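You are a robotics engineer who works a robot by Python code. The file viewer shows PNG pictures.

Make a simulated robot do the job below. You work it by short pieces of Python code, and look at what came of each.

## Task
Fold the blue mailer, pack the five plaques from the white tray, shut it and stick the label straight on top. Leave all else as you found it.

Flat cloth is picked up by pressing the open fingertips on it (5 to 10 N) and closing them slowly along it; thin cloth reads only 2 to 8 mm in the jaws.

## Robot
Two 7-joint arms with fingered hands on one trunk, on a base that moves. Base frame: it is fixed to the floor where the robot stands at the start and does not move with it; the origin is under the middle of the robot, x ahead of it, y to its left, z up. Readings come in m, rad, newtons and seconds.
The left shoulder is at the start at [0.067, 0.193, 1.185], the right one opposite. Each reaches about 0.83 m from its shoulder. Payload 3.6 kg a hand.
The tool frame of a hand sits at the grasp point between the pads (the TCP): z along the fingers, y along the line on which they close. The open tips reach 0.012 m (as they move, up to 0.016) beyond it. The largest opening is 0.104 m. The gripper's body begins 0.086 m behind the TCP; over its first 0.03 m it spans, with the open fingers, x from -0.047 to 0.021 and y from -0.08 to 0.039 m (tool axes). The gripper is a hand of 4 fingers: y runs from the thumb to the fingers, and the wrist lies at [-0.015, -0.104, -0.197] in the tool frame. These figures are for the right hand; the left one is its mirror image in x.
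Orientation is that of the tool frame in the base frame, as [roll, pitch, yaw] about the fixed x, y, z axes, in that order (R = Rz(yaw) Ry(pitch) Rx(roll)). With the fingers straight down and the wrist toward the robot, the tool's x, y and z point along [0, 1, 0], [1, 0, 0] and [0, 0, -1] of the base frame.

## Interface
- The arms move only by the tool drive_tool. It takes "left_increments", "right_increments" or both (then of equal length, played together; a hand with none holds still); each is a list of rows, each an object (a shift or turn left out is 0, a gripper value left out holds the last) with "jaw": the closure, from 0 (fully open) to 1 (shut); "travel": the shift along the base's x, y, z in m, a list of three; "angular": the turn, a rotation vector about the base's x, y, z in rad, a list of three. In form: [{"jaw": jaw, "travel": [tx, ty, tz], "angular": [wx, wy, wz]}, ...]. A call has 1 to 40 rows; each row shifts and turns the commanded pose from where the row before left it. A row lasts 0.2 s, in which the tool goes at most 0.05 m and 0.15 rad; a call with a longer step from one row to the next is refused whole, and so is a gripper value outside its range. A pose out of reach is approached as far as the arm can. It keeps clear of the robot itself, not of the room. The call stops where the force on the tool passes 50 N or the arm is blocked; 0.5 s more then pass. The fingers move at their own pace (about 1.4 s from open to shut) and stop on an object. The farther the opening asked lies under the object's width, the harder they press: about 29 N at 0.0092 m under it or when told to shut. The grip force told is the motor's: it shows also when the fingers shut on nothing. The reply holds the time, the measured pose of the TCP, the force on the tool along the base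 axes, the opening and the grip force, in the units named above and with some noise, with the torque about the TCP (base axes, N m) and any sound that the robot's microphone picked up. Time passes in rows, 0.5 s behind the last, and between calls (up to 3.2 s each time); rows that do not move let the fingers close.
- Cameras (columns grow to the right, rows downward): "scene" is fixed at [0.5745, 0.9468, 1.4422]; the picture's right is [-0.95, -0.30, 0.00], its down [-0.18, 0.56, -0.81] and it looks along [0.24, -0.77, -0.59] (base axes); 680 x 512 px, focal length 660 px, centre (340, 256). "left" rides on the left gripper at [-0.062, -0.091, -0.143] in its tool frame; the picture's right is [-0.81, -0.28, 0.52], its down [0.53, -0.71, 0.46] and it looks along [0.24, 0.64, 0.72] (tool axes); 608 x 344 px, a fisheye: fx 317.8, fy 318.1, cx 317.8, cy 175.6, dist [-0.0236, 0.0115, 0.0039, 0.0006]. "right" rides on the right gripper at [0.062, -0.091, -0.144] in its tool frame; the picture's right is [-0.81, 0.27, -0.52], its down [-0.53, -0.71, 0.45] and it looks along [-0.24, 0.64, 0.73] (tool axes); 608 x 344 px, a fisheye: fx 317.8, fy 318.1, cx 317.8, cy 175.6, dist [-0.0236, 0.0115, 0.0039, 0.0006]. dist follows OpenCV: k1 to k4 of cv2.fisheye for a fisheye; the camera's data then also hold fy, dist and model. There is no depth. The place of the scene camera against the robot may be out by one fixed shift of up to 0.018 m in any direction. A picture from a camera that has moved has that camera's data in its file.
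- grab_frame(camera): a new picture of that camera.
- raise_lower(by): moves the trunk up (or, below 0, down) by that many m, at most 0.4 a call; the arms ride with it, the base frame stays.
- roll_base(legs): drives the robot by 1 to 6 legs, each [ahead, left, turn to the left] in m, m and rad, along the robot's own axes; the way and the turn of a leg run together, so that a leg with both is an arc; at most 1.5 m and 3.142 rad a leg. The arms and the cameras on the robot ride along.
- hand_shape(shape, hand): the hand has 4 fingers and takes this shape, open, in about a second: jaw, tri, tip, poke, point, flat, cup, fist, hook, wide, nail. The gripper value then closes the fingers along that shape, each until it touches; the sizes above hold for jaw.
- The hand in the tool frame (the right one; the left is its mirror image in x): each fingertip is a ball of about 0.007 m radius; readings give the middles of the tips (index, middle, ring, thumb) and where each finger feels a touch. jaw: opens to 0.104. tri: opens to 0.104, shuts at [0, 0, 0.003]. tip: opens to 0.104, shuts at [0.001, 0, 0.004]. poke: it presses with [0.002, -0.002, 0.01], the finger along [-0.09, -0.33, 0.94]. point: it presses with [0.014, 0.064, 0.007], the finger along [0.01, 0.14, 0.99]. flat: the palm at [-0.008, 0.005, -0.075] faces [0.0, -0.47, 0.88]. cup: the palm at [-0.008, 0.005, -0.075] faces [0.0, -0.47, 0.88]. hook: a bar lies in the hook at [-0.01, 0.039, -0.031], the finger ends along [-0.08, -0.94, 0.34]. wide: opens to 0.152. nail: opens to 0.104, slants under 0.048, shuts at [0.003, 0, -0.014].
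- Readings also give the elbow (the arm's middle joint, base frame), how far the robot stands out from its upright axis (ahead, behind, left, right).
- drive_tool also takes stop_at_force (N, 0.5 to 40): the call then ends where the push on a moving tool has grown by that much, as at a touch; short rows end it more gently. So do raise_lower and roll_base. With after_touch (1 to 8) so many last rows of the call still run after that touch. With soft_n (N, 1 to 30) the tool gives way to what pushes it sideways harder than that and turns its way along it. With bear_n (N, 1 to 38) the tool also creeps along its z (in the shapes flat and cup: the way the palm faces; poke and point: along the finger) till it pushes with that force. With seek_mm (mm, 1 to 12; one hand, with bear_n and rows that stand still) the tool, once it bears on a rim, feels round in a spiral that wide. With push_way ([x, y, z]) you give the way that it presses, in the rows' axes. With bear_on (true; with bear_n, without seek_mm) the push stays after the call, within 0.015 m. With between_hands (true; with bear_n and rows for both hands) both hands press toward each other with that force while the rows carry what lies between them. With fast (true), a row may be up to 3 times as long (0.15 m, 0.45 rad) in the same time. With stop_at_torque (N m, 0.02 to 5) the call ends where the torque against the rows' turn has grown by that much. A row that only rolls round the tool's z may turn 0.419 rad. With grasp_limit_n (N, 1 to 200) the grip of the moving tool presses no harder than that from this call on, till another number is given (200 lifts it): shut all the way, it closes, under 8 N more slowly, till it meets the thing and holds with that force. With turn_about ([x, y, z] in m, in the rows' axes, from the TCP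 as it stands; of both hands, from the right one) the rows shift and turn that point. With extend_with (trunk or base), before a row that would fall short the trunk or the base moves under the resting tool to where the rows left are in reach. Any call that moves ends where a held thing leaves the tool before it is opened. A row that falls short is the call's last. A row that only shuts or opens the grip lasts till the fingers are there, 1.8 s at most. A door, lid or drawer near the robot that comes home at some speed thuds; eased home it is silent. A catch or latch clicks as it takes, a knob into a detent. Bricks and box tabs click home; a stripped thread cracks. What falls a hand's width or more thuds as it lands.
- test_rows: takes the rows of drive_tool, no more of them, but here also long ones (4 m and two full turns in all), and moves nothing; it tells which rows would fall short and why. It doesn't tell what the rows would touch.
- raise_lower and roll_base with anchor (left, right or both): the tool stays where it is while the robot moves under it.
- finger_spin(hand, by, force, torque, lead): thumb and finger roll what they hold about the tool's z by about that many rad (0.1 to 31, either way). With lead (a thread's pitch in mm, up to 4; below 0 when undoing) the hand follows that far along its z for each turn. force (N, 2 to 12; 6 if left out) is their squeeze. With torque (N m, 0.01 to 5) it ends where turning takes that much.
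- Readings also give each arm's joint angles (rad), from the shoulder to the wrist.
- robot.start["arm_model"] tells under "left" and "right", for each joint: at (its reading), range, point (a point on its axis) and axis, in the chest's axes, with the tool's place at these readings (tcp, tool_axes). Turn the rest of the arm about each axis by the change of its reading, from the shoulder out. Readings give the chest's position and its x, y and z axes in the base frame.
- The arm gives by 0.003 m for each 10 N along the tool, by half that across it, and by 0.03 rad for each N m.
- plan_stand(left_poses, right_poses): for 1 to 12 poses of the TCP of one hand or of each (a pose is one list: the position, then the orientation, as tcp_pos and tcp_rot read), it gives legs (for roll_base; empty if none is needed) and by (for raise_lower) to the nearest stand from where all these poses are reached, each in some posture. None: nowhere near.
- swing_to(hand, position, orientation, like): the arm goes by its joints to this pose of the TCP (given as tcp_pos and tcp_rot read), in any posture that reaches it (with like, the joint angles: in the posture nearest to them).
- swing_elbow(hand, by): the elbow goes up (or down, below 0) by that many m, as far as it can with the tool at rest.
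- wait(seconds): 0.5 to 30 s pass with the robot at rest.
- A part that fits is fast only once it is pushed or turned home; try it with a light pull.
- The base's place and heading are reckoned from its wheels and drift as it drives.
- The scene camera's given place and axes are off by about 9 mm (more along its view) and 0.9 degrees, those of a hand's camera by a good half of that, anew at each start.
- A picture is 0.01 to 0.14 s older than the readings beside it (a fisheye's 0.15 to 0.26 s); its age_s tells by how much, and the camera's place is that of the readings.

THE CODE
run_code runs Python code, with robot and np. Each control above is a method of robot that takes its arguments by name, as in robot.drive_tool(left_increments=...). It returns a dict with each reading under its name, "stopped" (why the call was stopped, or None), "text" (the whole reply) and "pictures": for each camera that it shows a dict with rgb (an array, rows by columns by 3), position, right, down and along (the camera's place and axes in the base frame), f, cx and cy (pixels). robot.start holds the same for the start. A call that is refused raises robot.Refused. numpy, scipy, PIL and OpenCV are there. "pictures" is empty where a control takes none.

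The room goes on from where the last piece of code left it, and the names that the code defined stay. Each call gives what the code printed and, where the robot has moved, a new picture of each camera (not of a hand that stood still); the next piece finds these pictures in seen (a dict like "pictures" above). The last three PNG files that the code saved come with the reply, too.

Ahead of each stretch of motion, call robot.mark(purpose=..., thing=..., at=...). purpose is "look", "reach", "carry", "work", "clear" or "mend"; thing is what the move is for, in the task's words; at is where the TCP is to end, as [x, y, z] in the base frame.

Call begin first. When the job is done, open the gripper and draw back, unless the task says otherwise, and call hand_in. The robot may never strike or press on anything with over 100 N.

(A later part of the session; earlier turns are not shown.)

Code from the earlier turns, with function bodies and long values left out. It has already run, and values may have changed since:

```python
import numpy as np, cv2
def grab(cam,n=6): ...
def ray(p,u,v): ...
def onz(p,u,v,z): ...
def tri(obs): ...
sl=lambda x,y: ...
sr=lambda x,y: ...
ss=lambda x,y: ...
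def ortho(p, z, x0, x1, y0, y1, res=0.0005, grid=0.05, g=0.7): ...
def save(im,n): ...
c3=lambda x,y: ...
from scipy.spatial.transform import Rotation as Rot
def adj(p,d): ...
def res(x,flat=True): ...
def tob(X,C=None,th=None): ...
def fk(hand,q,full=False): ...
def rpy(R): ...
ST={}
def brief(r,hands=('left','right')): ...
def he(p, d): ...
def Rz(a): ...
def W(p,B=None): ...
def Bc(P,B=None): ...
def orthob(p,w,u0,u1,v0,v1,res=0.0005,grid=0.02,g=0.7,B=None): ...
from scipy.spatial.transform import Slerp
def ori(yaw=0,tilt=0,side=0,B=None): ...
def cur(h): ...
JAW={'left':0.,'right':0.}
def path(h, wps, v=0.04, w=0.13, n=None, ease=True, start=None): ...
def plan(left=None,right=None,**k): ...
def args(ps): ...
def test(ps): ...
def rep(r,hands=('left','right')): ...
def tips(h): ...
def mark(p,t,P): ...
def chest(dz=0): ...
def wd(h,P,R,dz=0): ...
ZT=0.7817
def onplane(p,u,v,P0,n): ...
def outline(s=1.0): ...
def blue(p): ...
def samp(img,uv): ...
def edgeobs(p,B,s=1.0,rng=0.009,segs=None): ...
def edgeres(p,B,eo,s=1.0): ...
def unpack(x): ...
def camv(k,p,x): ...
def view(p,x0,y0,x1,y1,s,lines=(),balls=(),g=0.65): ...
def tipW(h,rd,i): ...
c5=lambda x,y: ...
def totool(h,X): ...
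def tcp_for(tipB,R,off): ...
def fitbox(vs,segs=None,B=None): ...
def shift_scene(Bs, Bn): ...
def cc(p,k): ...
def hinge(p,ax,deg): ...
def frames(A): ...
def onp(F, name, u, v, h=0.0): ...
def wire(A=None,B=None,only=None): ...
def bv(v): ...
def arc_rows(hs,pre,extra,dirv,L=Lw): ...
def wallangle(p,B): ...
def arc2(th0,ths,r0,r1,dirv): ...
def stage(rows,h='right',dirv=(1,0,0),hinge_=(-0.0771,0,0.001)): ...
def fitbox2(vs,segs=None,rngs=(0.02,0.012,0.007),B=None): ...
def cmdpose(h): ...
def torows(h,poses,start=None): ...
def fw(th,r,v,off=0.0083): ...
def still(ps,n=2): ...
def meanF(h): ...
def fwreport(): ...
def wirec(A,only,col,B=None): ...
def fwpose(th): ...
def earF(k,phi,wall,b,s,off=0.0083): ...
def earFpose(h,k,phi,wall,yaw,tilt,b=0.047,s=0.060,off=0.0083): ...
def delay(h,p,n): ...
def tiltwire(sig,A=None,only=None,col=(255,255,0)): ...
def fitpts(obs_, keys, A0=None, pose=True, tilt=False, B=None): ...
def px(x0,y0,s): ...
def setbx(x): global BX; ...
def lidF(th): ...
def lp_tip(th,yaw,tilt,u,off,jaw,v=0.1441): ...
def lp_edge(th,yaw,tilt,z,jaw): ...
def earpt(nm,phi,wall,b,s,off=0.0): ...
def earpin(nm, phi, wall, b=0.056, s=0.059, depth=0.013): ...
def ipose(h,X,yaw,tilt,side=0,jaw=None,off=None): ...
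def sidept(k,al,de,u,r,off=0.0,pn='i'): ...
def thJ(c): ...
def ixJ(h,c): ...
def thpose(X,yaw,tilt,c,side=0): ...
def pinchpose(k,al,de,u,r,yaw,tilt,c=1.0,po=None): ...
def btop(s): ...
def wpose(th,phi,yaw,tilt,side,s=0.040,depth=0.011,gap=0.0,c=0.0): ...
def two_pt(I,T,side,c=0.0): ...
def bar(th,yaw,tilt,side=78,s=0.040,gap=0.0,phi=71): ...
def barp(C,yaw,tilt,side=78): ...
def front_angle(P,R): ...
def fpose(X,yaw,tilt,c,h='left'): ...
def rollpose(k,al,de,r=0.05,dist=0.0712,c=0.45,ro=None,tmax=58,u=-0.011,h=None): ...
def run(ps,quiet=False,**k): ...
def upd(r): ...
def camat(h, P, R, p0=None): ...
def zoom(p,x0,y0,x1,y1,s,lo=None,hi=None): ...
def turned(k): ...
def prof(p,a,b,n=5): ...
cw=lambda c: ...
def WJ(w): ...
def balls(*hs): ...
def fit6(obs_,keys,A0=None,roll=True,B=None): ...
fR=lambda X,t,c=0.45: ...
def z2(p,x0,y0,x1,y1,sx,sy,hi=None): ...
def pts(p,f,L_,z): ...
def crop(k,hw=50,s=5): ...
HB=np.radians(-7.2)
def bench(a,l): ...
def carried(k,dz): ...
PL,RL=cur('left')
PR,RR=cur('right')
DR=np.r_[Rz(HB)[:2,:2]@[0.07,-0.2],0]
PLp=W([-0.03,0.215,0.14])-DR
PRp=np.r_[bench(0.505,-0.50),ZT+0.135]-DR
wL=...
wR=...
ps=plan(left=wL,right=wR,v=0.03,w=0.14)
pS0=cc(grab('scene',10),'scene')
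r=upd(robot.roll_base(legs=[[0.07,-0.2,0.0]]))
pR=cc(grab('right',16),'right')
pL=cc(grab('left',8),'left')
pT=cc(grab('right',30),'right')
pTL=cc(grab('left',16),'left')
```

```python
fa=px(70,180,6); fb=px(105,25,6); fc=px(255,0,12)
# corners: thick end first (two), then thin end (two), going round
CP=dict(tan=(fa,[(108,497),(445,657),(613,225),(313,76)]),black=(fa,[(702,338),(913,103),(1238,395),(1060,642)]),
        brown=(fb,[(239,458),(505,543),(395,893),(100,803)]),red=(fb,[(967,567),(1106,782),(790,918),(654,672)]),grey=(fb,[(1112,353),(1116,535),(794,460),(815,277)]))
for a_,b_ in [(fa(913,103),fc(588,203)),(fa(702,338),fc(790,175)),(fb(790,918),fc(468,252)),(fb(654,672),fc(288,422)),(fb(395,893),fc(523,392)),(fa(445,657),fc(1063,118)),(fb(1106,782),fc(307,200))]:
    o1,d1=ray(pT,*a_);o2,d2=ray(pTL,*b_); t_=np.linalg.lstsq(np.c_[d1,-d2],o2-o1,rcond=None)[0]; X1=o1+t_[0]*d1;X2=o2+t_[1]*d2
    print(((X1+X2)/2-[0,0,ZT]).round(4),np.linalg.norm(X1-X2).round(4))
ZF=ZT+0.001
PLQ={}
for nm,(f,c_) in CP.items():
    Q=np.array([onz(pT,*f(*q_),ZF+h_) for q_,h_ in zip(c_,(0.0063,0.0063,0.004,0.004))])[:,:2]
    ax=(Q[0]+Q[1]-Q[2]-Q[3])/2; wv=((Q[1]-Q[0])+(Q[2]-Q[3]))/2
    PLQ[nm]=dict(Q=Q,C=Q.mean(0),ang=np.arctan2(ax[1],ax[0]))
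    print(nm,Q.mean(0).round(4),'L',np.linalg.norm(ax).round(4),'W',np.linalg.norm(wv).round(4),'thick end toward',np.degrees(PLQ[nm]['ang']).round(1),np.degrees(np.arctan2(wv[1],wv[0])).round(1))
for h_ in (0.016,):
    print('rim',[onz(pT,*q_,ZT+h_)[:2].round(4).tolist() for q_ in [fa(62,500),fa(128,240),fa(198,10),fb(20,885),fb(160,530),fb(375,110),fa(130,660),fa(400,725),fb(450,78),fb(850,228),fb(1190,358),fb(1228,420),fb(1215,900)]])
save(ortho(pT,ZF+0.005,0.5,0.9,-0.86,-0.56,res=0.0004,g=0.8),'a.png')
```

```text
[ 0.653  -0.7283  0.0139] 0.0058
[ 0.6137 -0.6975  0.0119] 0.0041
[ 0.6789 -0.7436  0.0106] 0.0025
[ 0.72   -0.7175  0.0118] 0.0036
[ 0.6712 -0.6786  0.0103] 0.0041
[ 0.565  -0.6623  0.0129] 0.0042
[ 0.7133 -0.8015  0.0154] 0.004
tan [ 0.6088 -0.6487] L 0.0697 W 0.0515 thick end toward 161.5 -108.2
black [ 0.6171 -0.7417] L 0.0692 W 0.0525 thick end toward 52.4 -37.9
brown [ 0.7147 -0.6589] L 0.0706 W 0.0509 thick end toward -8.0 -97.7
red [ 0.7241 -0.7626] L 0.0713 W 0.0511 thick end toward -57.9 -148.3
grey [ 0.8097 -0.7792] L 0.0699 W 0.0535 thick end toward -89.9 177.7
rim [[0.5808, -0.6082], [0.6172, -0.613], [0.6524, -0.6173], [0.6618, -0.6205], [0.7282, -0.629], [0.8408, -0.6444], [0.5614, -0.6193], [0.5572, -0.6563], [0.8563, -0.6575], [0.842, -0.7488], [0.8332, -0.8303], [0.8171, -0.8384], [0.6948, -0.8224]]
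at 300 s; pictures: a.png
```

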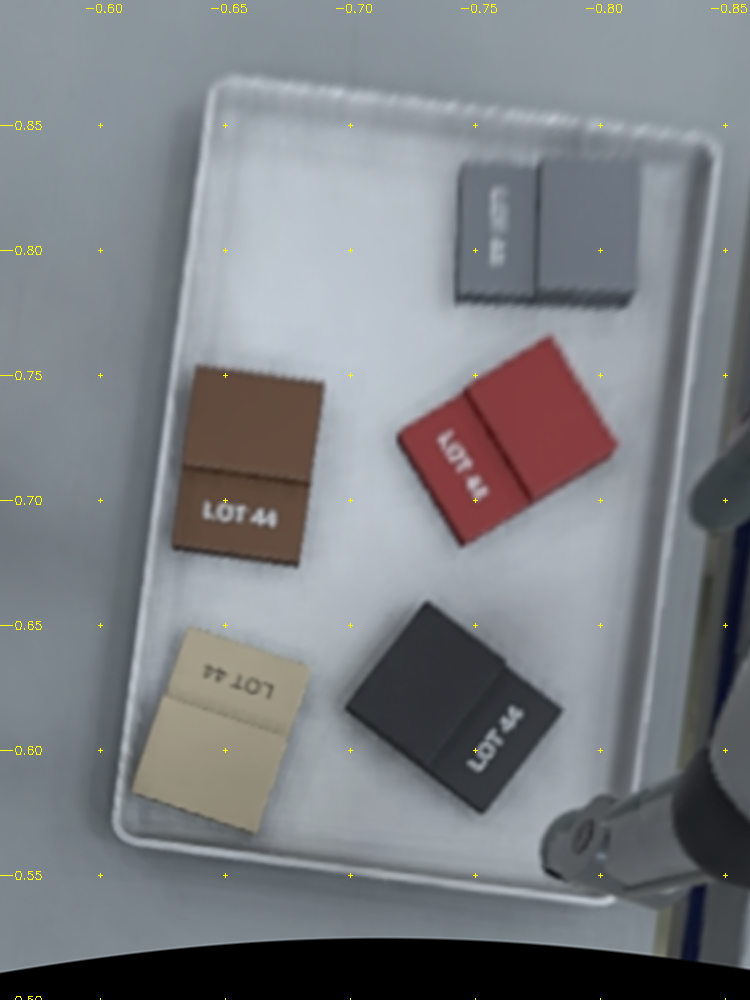

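```python
ZF=ZT+0.004
def measure(nm,p,f,c_):
    Q=np.array([onz(p,*f(*q_),ZF+h_) for q_,h_ in zip(c_,(0.0063,0.0063,0.004,0.004))])[:,:2]
    ax=(Q[0]+Q[1]-Q[2]-Q[3])/2; PLQ[nm]=dict(Q=Q,C=Q.mean(0),ang=np.arctan2(ax[1],ax[0])); return PLQ[nm]
for nm,(f,c_) in CP.items(): measure(nm,pT,f,c_)
def oriw(yaw,tilt=0,side=0): return ori(yaw,tilt,side,B={'C':np.zeros(2),'th':0.0})
ow=lambda o:1-o/0.152      # closure of the wide shape for an opening
q=PLQ['black']; e=np.array([np.cos(q['ang']),np.sin(q['ang'])]); G=q['C']+0.014*e
Rg=oriw(np.degrees(q['ang'])-90); Pg=np.r_[G,ZF+0.0165]
mark('reach','black plaque',Pg)
r=run(plan(right=[(Pg+[0,0,0.035],Rg,ow(0.069)),(Pg,Rg,ow(0.069))],v=0.03),quiet=True)
P,R=cur('right')
r=run({'right':[(P,R,ow(0.069))]*4},bear_n=4)
print(cur('right')[0]-[0,0,ZT])
pR=cc(grab('right',8),'right')
def plines(nm): 
    Q=PLQ[nm]['Q']; return np.c_[Q[[0,1,2,3,0]],ZF+np.array([0.0063,0.0063,0.004,0.004,0.0063])]
save(view(pR,200,100,460,344,4,lines=[plines(k) for k in PLQ],g=0.7),'a.png')
```

```text
t 302.9 stopped: None
  right box [ 0.0645 -0.3435  0.0154] F [-0.1  0.2  0.4] M [-0.01  0.01 -0.03] w 0.0713 gf 0.0
    tips [[0.103, -0.3597, 0.0114], [0.0946, -0.373, 0.0109], [0.0867, -0.3891, 0.0159], [0.0284, -0.3225, 0.0124]]
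  * left_mean force [0.17, 0.0, 0.0]
  * right_mean force [-0.02, -0.44, -0.1]
  * right joints allow a turn about the tool's z of [1.571, -4.189]
[ 0.6229 -0.728   0.0154]
at 303 s; pictures: scene, right, a.png
```

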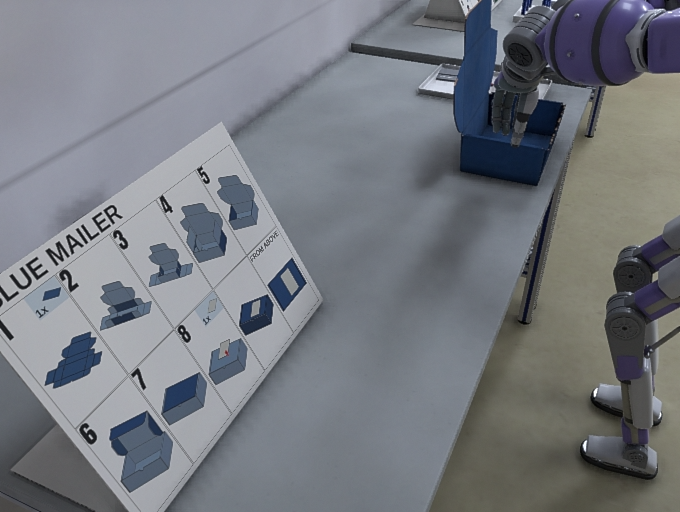

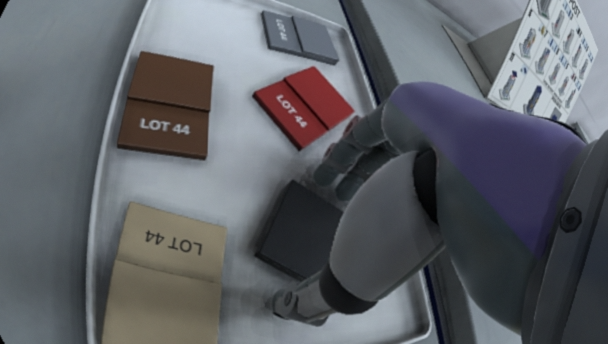

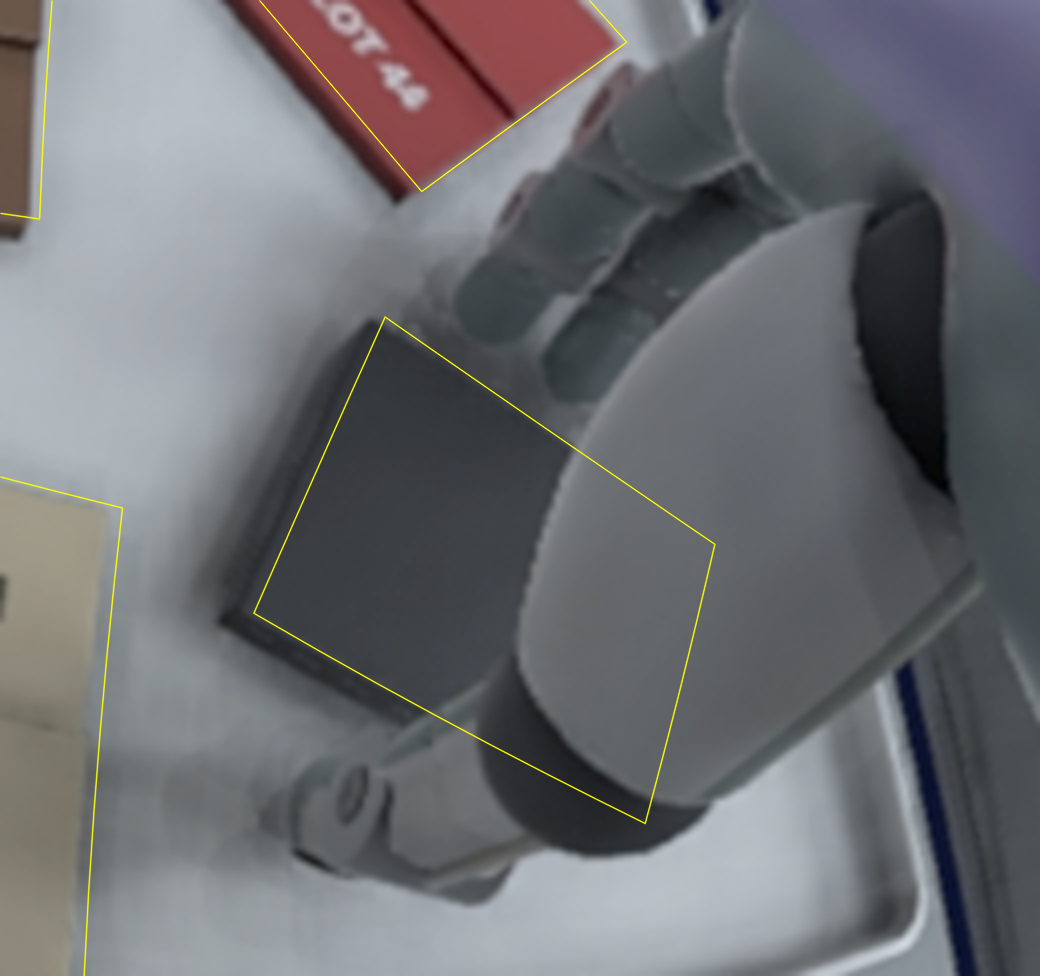

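```python
pT2=pR
P,R=cur('right')
r=run({'right':[(P,R,ow(0.069))]*4},bear_n=5); print(cur('right')[0]-[0,0,ZT])
if 'right_touch' in ST and sum(t is not None for t in ST['right_touch'])>=1:
    P,R=cmdpose('right')
    r=run({'right':[(P,R,1.0)]*3},bear_n=4,grasp_limit_n=8); print(cur('right')[0]-[0,0,ZT], ST['right_fingertips'])
    pR=cc(grab('right',8),'right')
    save(view(pR,200,100,460,344,4,g=0.6),'a.png')
```

```text
t 304.2 stopped: None
  right box [ 0.0651 -0.3441  0.0138] F [-0.7 -0.2  6. ] M [ 0.06  0.03 -0.01] w 0.0605 gf 3.1
    tips [[0.0996, -0.3577, 0.0097], [0.0921, -0.3721, 0.0104], [0.0873, -0.3898, 0.0143], [0.0349, -0.3264, 0.0108]]
  * left_mean force [-0.24, -0.09, -0.01]
  * right_mean force [-0.5, -0.07, 4.44]
  * right_touch [[0.0098, 0.0404, 0.0116], None, None, [0.0032, -0.0396, 0.0118]]
  * right joints allow a turn about the tool's z of [1.571, -4.189]
[ 0.6234 -0.7287  0.0138]
t 305.1 stopped: None
  right box [ 0.0652 -0.3456  0.0138] F [ 1.5 -0.5  3.3] M [-0.06 -0.03  0.01] w 0.0482 gf 8.6
    tips [[0.0962, -0.356, 0.0101], [0.0865, -0.3713, 0.0098], [0.0746, -0.3838, 0.014], [0.0389, -0.3288, 0.0116]]
  * left_mean force [0.26, 0.32, 0.34]
  * right_mean force [0.57, -0.39, 3.66]
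  * right_touch [[0.0077, 0.0277, 0.0065], [-0.0098, 0.0266, 0.0047], [-0.0289, 0.0266, 0.0057], [0.0011, -0.0275, 0.0055]]
  * right joints allow a turn about the tool's z of [1.571, -4.189]
[ 0.6234 -0.7302  0.0138] [[0.0067, 0.032, 0.0037], [-0.0114, 0.0313, 0.0041], [-0.0282, 0.0274, -0.0001], [0.0012, -0.0313, 0.0021]]
at 305 s; pictures: scene, right, a.png
```

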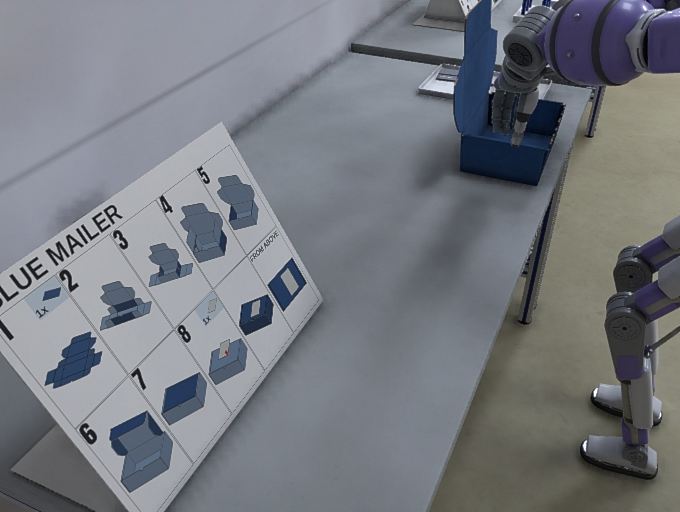

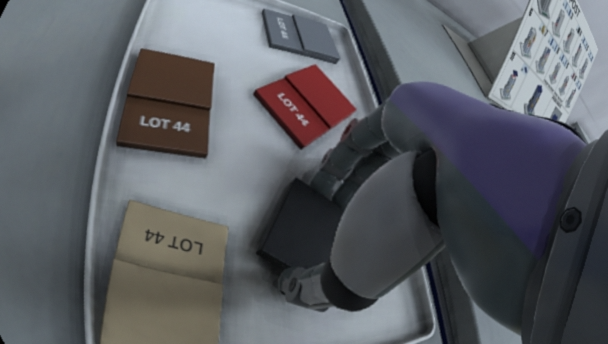

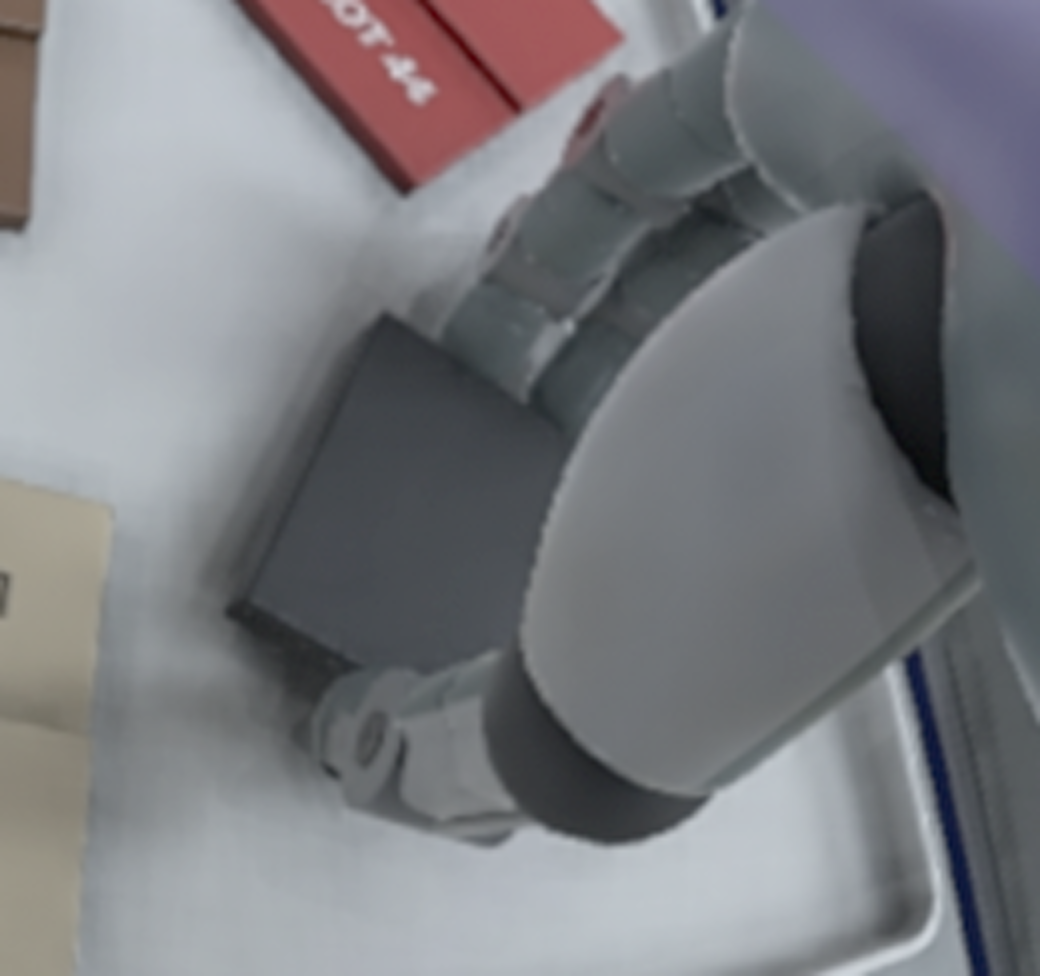

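```python
ZF=ZT+0.002
P,R=cmdpose('right')
mark('carry','black plaque',W([0.005,0.045,0.014]))
r=run({'right':[(P+[0,0,z_],R,1.0) for z_ in (0.004,0.011,0.019,0.026,0.026,0.026)]}); print(ST['right_fingertips'])
pR=cc(grab('right',8),'right'); pL=cc(grab('left',8),'left')
save(view(pR,200,100,460,344,4,g=0.6),'a.png')
save(zoom(pL,270,0,370,60,10),'b.png')
```

```text
t 306.4 stopped: None
  right box [ 0.0642 -0.3446  0.0395] F [-0.1 -1.   0.2] M [ 0.03 -0.02 -0.04] w 0.0476 gf 8.0
    tips [[0.0952, -0.355, 0.0358], [0.0855, -0.3703, 0.0354], [0.0722, -0.3825, 0.0394], [0.0378, -0.3278, 0.0374]]
  * left_mean force [-0.18, 0.27, 0.05]
  * right_mean force [-0.16, -0.03, -0.57]
  * right_touch [[0.0058, 0.0264, 0.0046], [-0.0102, 0.0263, 0.0039], None, [0.0, -0.0258, 0.0033]]
  * right joints allow a turn about the tool's z of [1.571, -4.189]
[[0.0067, 0.032, 0.0037], [-0.0114, 0.0313, 0.0041], [-0.0286, 0.026, 0.0002], [0.0012, -0.0313, 0.0021]]
at 306 s; pictures: scene, right, a.png, b.png
```

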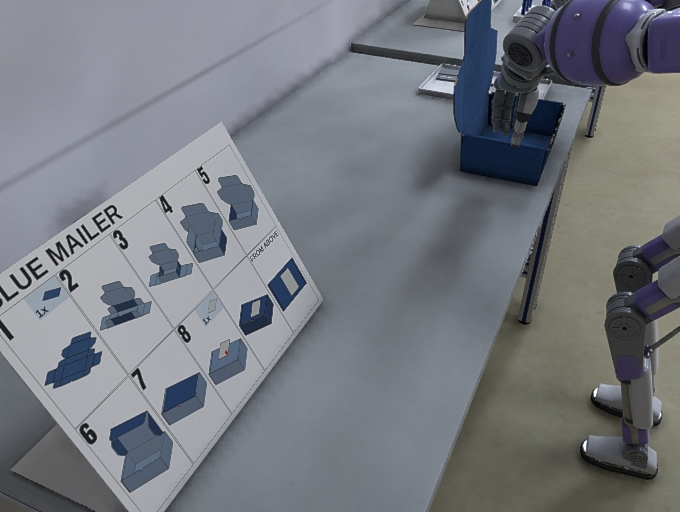

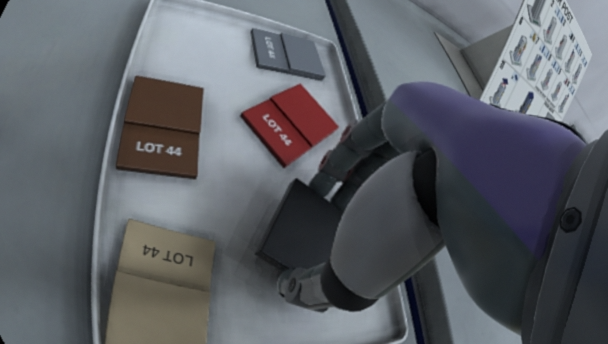

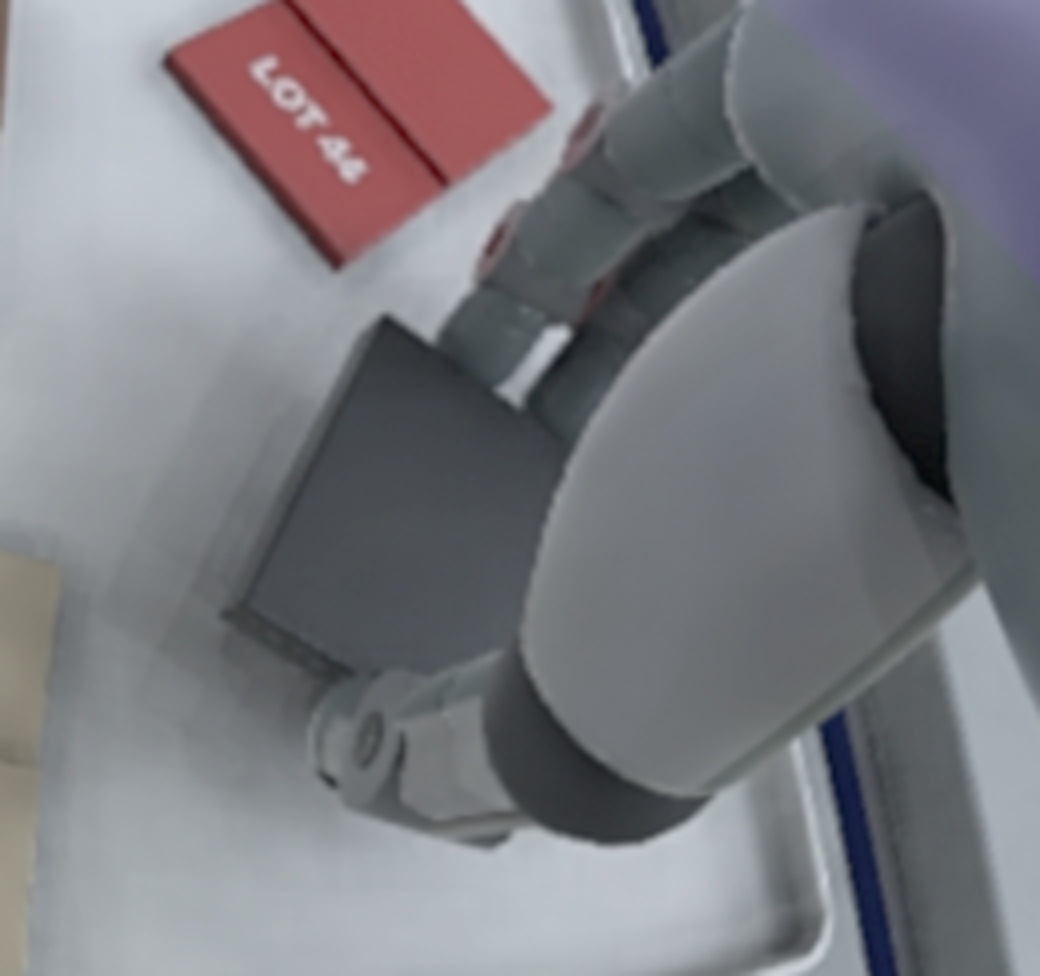

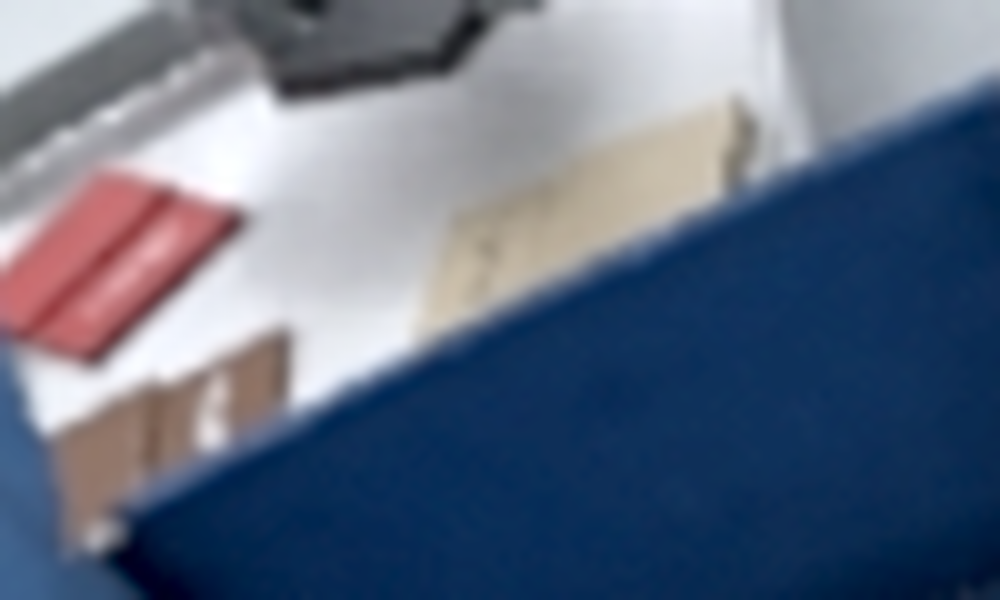

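```python
pT3=pR
def carry_in(u,v,wtcp,yaw=0):
    P,R=cur('right'); b=Bc(P); Rg=ori(yaw,0); sl=Slerp([0,1],Rot.from_matrix([R,Rg])); m=lambda k:sl(k).as_matrix()
    wps=[(W([b[0]*0.75,b[1]+0.015,0.075]),m(0.2),1.0),(W([0.008,-0.24,0.108]),m(0.6),1.0),(W([0.004,-0.11,0.116]),m(0.95),1.0),(W([u,v-0.015,0.098]),Rg,1.0),(W([u,v,0.05]),Rg,1.0),(W([u,v,wtcp+0.006]),Rg,1.0)]
    pr=path('right',wps,v=0.032)
    return pr+[(W([u,v,wtcp+0.002]),Rg,1.0),(W([u,v,wtcp]),Rg,1.0),(W([u,v,wtcp]),Rg,1.0)]
pr=carry_in(0.006,0.056,0.0135)
print([Bc(p[0]).round(3).tolist() for p in pr],[round(wd('right',*p[:2]),2) for p in pr])
t=test({'right':pr})
if 'every row' in t:
    r=run({'right':pr})
    pR=cc(grab('right',6),'right'); pL=cc(grab('left',6),'left')
    save(view(pR,100,20,460,344,3,lines=wire(only=['base','oL']),g=0.55),'a.png')
```

```text
[[0.058, -0.34, 0.055], [0.046, -0.327, 0.078], [0.031, -0.303, 0.092], [0.017, -0.273, 0.102], [0.008, -0.242, 0.108], [0.005, -0.212, 0.111], [0.004, -0.18, 0.113], [0.004, -0.148, 0.115], [0.004, -0.115, 0.116], [0.004, -0.082, 0.115], [0.004, -0.044, 0.113], [0.005, -0.008, 0.11], [0.006, 0.022, 0.105], [0.006, 0.042, 0.098], [0.006, 0.054, 0.069], [0.006, 0.056, 0.036], [0.006, 0.056, 0.019], [0.006, 0.056, 0.015], [0.006, 0.056, 0.013], [0.006, 0.056, 0.013]] [np.float64(0.33), np.float64(0.31), np.float64(0.29), np.float64(0.27), np.float64(0.26), np.float64(0.26), np.float64(0.26), np.float64(0.27), np.float64(0.28), np.float64(0.3), np.float64(0.32), np.float64(0.35), np.float64(0.37), np.float64(0.39), np.float64(0.41), np.float64(0.42), np.float64(0.43), np.float64(0.43), np.float64(0.43), np.float64(0.43)]
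{'right': 20} every row is in reach
right fingertips at the last pose, as now bent (base frame): [[0.647, -0.322, 0.791], [0.644, -0.339, 0.791], [0.638, -0.355, 0.795], [0.584, -0.319, 0.792]]
t 310.5 stopped: None
  right box [0.0067 0.0573 0.013 ] F [ 0.2 -0.3  5.9] M [-0.15 -0.15  0.06] w 0.0468 gf 8.7
    tips [[0.0377, 0.0622, 0.0092], [0.0374, 0.0468, 0.0097], [0.0323, 0.0292, 0.0131], [-0.0256, 0.0566, 0.0099]]
  * right_touch [[0.0052, 0.0255, 0.0042], [-0.0101, 0.0252, 0.0037], [-0.0278, 0.0255, 0.007], [-0.0005, -0.0266, 0.0029]]
  * right joints allow a turn about the tool's z of [0.524, -3.316]
at 311 s; pictures: scene, right, a.png
```

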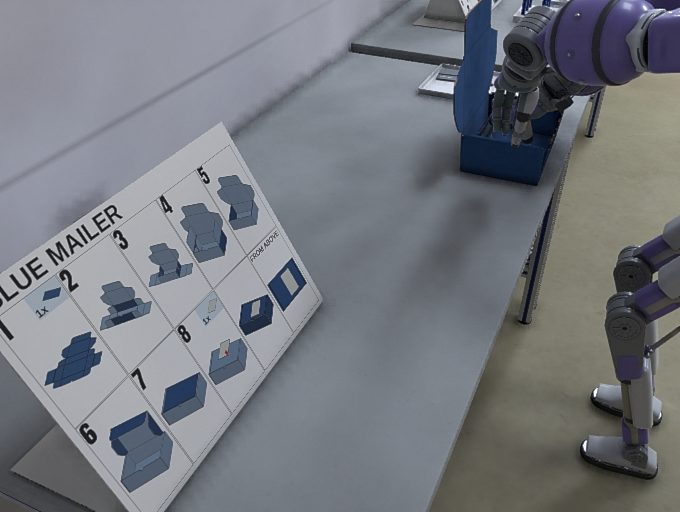

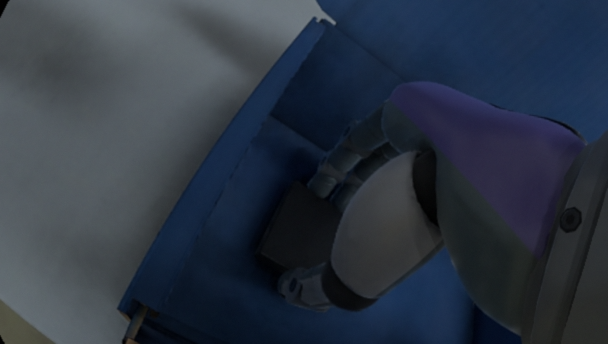

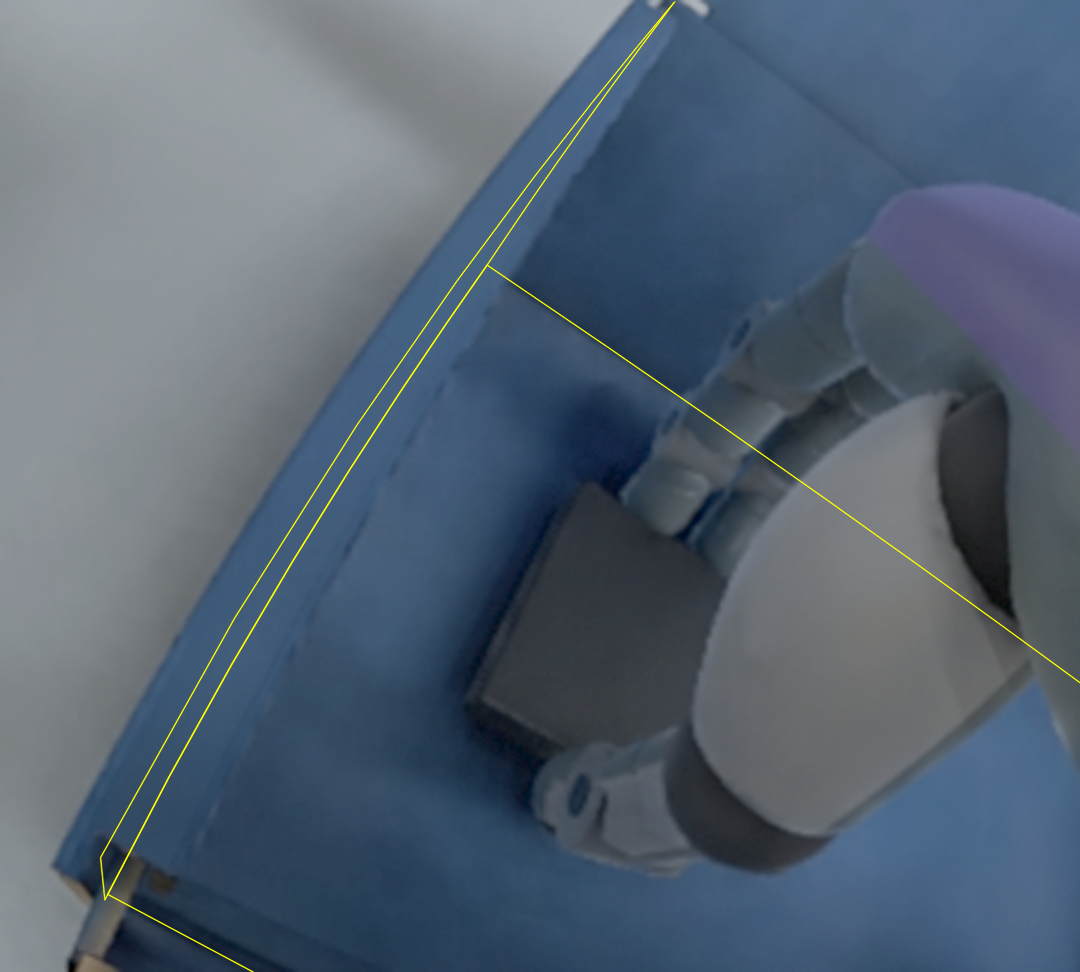

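```python
save(np.hstack([ortho(p,ZF+0.006,0.53,0.87,-0.86,-0.58,res=0.0005,g=0.8) for p in (pT,pT3)]),'a.png')
save(view(pT3,230,0,380,110,8,g=0.9),'b.png')
save(view(pT3,70,50,240,344,4,g=0.9),'c.png')
print(pT['position'],pT3['position'])
```

```text
[ 0.5351 -0.6594  1.0573] [ 0.5892 -0.6288  0.9627]
at 311 s; pictures: a.png, b.png, c.png
```

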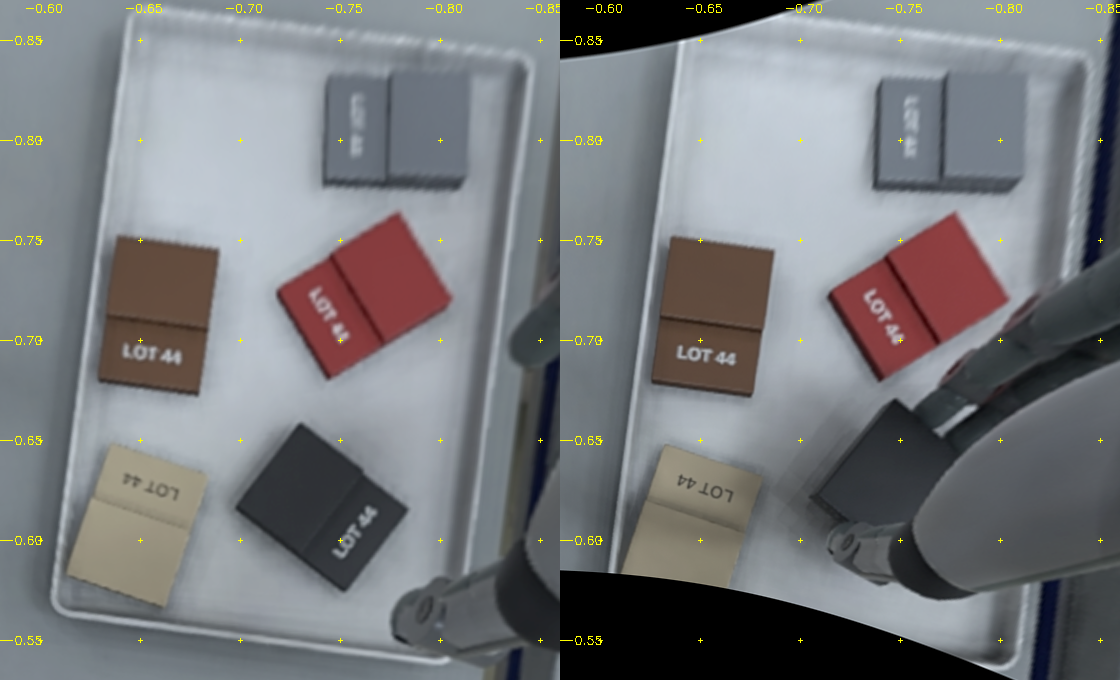

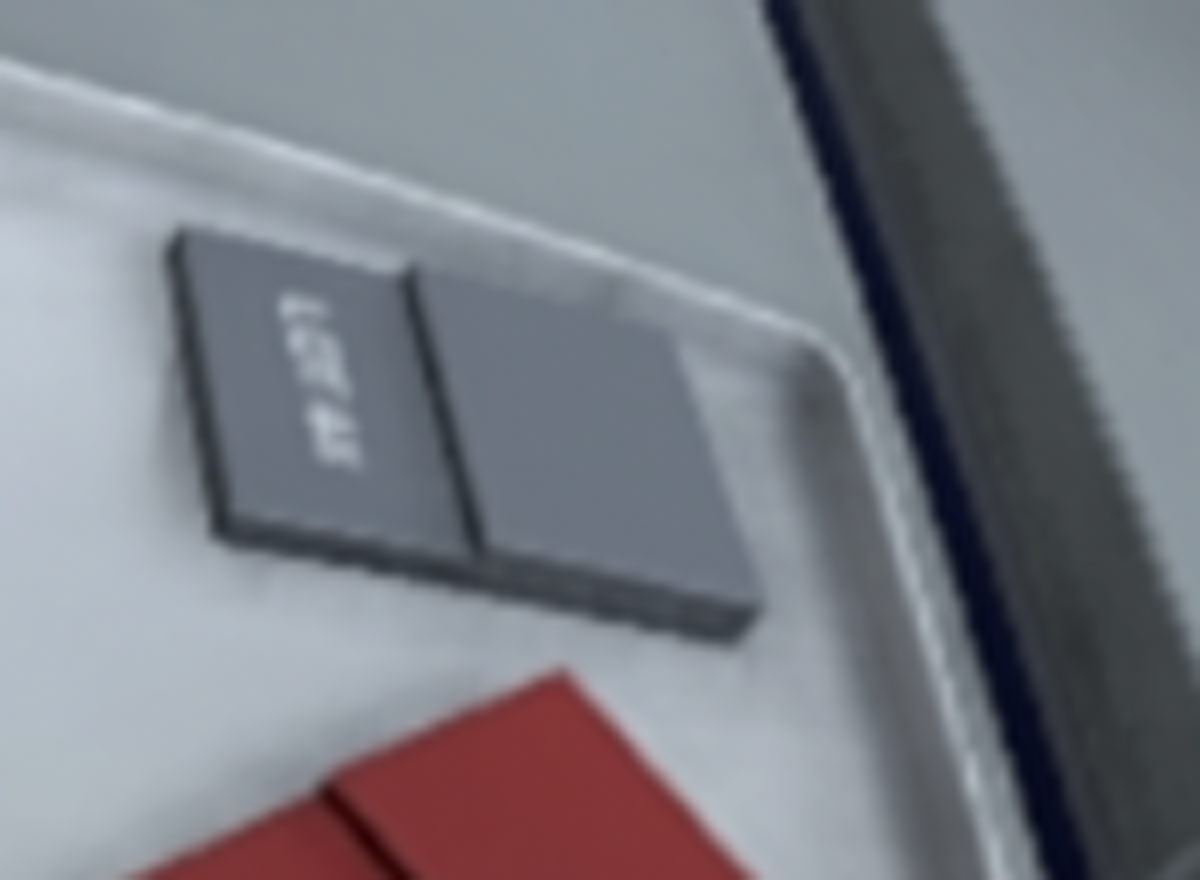

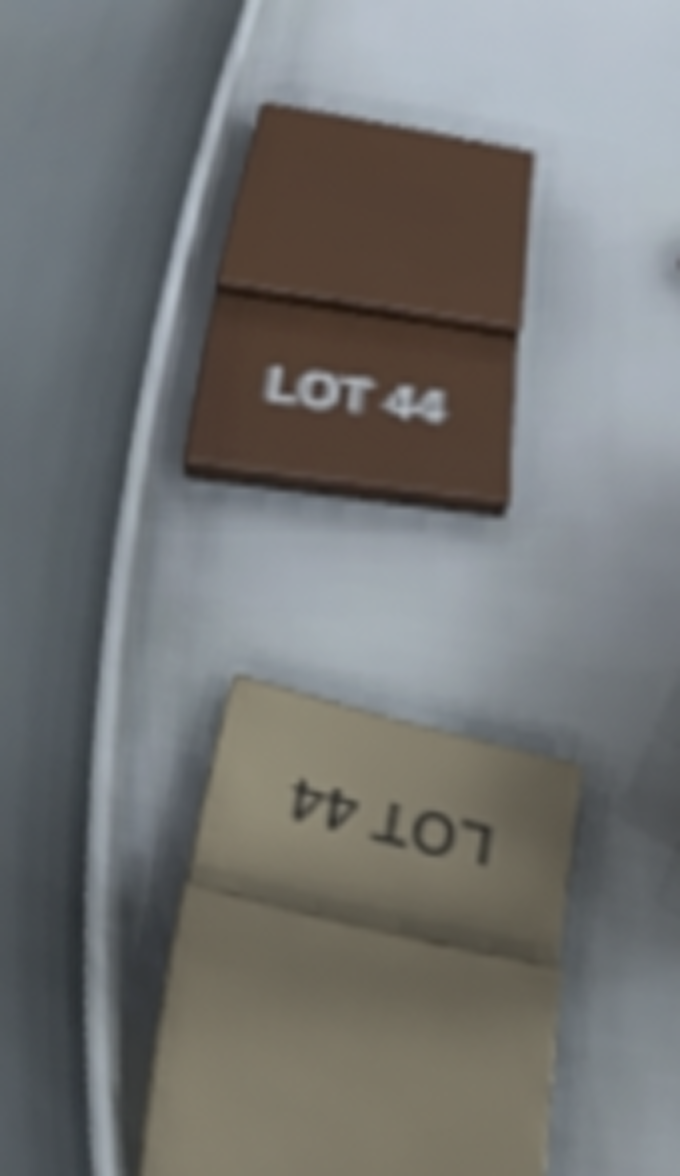

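```python
def o2w(c,r,x1=0.87,y1=-0.58,res=0.0005): return np.array([x1-r*res,y1-c*res])
OQ=dict(red=[(398,213),(451,299),(329,377),(278,290)],grey=[(469,72),(467,178),(323,182),(327,74)],brown=[(117,237),(219,249),(199,392),(99,379)],tan=[(68,573),(165,606),(207,477),(110,445)])
OQ3=dict(red=[(955,213),(1009,299),(881,379),(829,293)],grey=[(1027,71),(1025,177),(876,184),(881,77)],brown=[(671,237),(774,250),(752,393),(653,379)])
for nm in OQ:
    Q=np.array([o2w(*a) for a in OQ[nm]])
    if nm in OQ3: Q3=np.array([o2w(a[0]-560,a[1]) for a in OQ3[nm]]); print(nm,(Q3-Q).mean(0).round(4)); Q=(Q+Q3)/2
    else: Q=Q+[0,0.0015]
    ax=(Q[0]+Q[1]-Q[2]-Q[3])/2; PLQ[nm]=dict(Q=Q,C=Q.mean(0),ang=np.arctan2(ax[1],ax[0])); print(nm,Q.mean(0).round(4),np.degrees(PLQ[nm]['ang']).round(1))
def go_out(Pg,Rg,o,wend):
    # let go, rise out of the box and come down to Pg at the height wend
    P,R=cur('right'); b=Bc(P); g=Bc(Pg); sl=Slerp([0,1],Rot.from_matrix([R,Rg])); m=lambda k:sl(k).as_matrix()
    j0=JAW['right']; JAW['right']=ow(0.066)
    wps=[(W([b[0],b[1],0.06]),R,ow(0.066)),(W([b[0],b[1]-0.02,0.10]),R,ow(0.066)),(W([0.004,-0.12,0.113]),m(0.05),ow(0.066)),(W([0.012,-0.245,0.108]),m(0.45),(ow(o)+ow(0.066))/2),
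         (W([0.15*0.012+0.85*g[0],0.85*g[1]-0.15*0.245,0.075]),m(0.95),ow(o)),(np.r_[Pg[:2],ZT+wend+0.018],Rg,ow(o)),(np.r_[Pg[:2],ZT+wend],Rg,ow(o))]
    pr=[(P+[0,0,0.0005],R,ow(0.058)),(P+[0,0,0.002],R,ow(0.066))]+path('right',wps,v=0.036,start=(P+[0,0,0.002],R)); JAW['right']=j0
    return pr
q=PLQ['red']; e=np.array([np.cos(q['ang']),np.sin(q['ang'])]); G=q['C']+0.005*e
Rg=oriw(np.degrees(q['ang'])+90); Pg=np.r_[G,ZT+0.015]
pr=go_out(Pg,Rg,0.063,0.0165)
print([Bc(p[0]).round(3).tolist() for p in pr],min(wd('right',*p[:2]) for p in pr),wd('right',Pg,Rg))
t=test({'right':pr})
if 'every row' in t:
    mark('reach','red plaque',Pg)
    r=run({'right':pr})
    pR=cc(grab('right',6),'right'); pL=cc(grab('left',6),'left')
    save(view(pR,160,60,460,344,3,lines=[plines(k) for k in ('red','grey')],g=0.7),'a.png'); save(view(pL,260,0,460,220,4,g=0.5),'b.png')
```

```text
red [-0.0006  0.0028]
red [ 0.7223 -0.7606] -57.6
grey [-0.0004  0.0021]
grey [ 0.8066 -0.7772] -88.1
brown [-0.0003  0.003 ]
brown [ 0.7128 -0.6578] -7.8
tan [ 0.6074 -0.6473] 161.9
[[0.007, 0.057, 0.013], [0.007, 0.057, 0.015], [0.007, 0.057, 0.033], [0.007, 0.057, 0.066], [0.007, 0.04, 0.099], [0.006, 0.016, 0.105], [0.005, -0.017, 0.109], [0.004, -0.055, 0.111], [0.003, -0.093, 0.113], [0.004, -0.129, 0.113], [0.006, -0.164, 0.112], [0.008, -0.2, 0.111], [0.011, -0.233, 0.109], [0.017, -0.261, 0.107], [0.039, -0.285, 0.103], [0.071, -0.306, 0.097], [0.105, -0.325, 0.09], [0.135, -0.341, 0.081], [0.157, -0.357, 0.065], [0.17, -0.367, 0.034], [0.17, -0.367, 0.016]] 0.26177208127415336 0.5084628546101089
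{'right': 21} every row is in reach
right fingertips at the last pose, as now bent (base frame): [[0.747, -0.744, 0.796], [0.755, -0.757, 0.796], [0.761, -0.775, 0.8], [0.697, -0.783, 0.797]]
t 315.2 stopped: None
  right box [ 0.1708 -0.3676  0.0158] F [ 0.5 -0.3  0.1] M [ 0.   -0.01  0.01] w 0.0627 gf 0.1
    tips [[0.1973, -0.3381, 0.0112], [0.2081, -0.3504, 0.011], [0.2183, -0.3639, 0.0148], [0.139, -0.3936, 0.0134]]
  * right joints allow a turn about the tool's z of [2.967, -0.873]
at 315 s; pictures: scene, right, a.png, b.png
```

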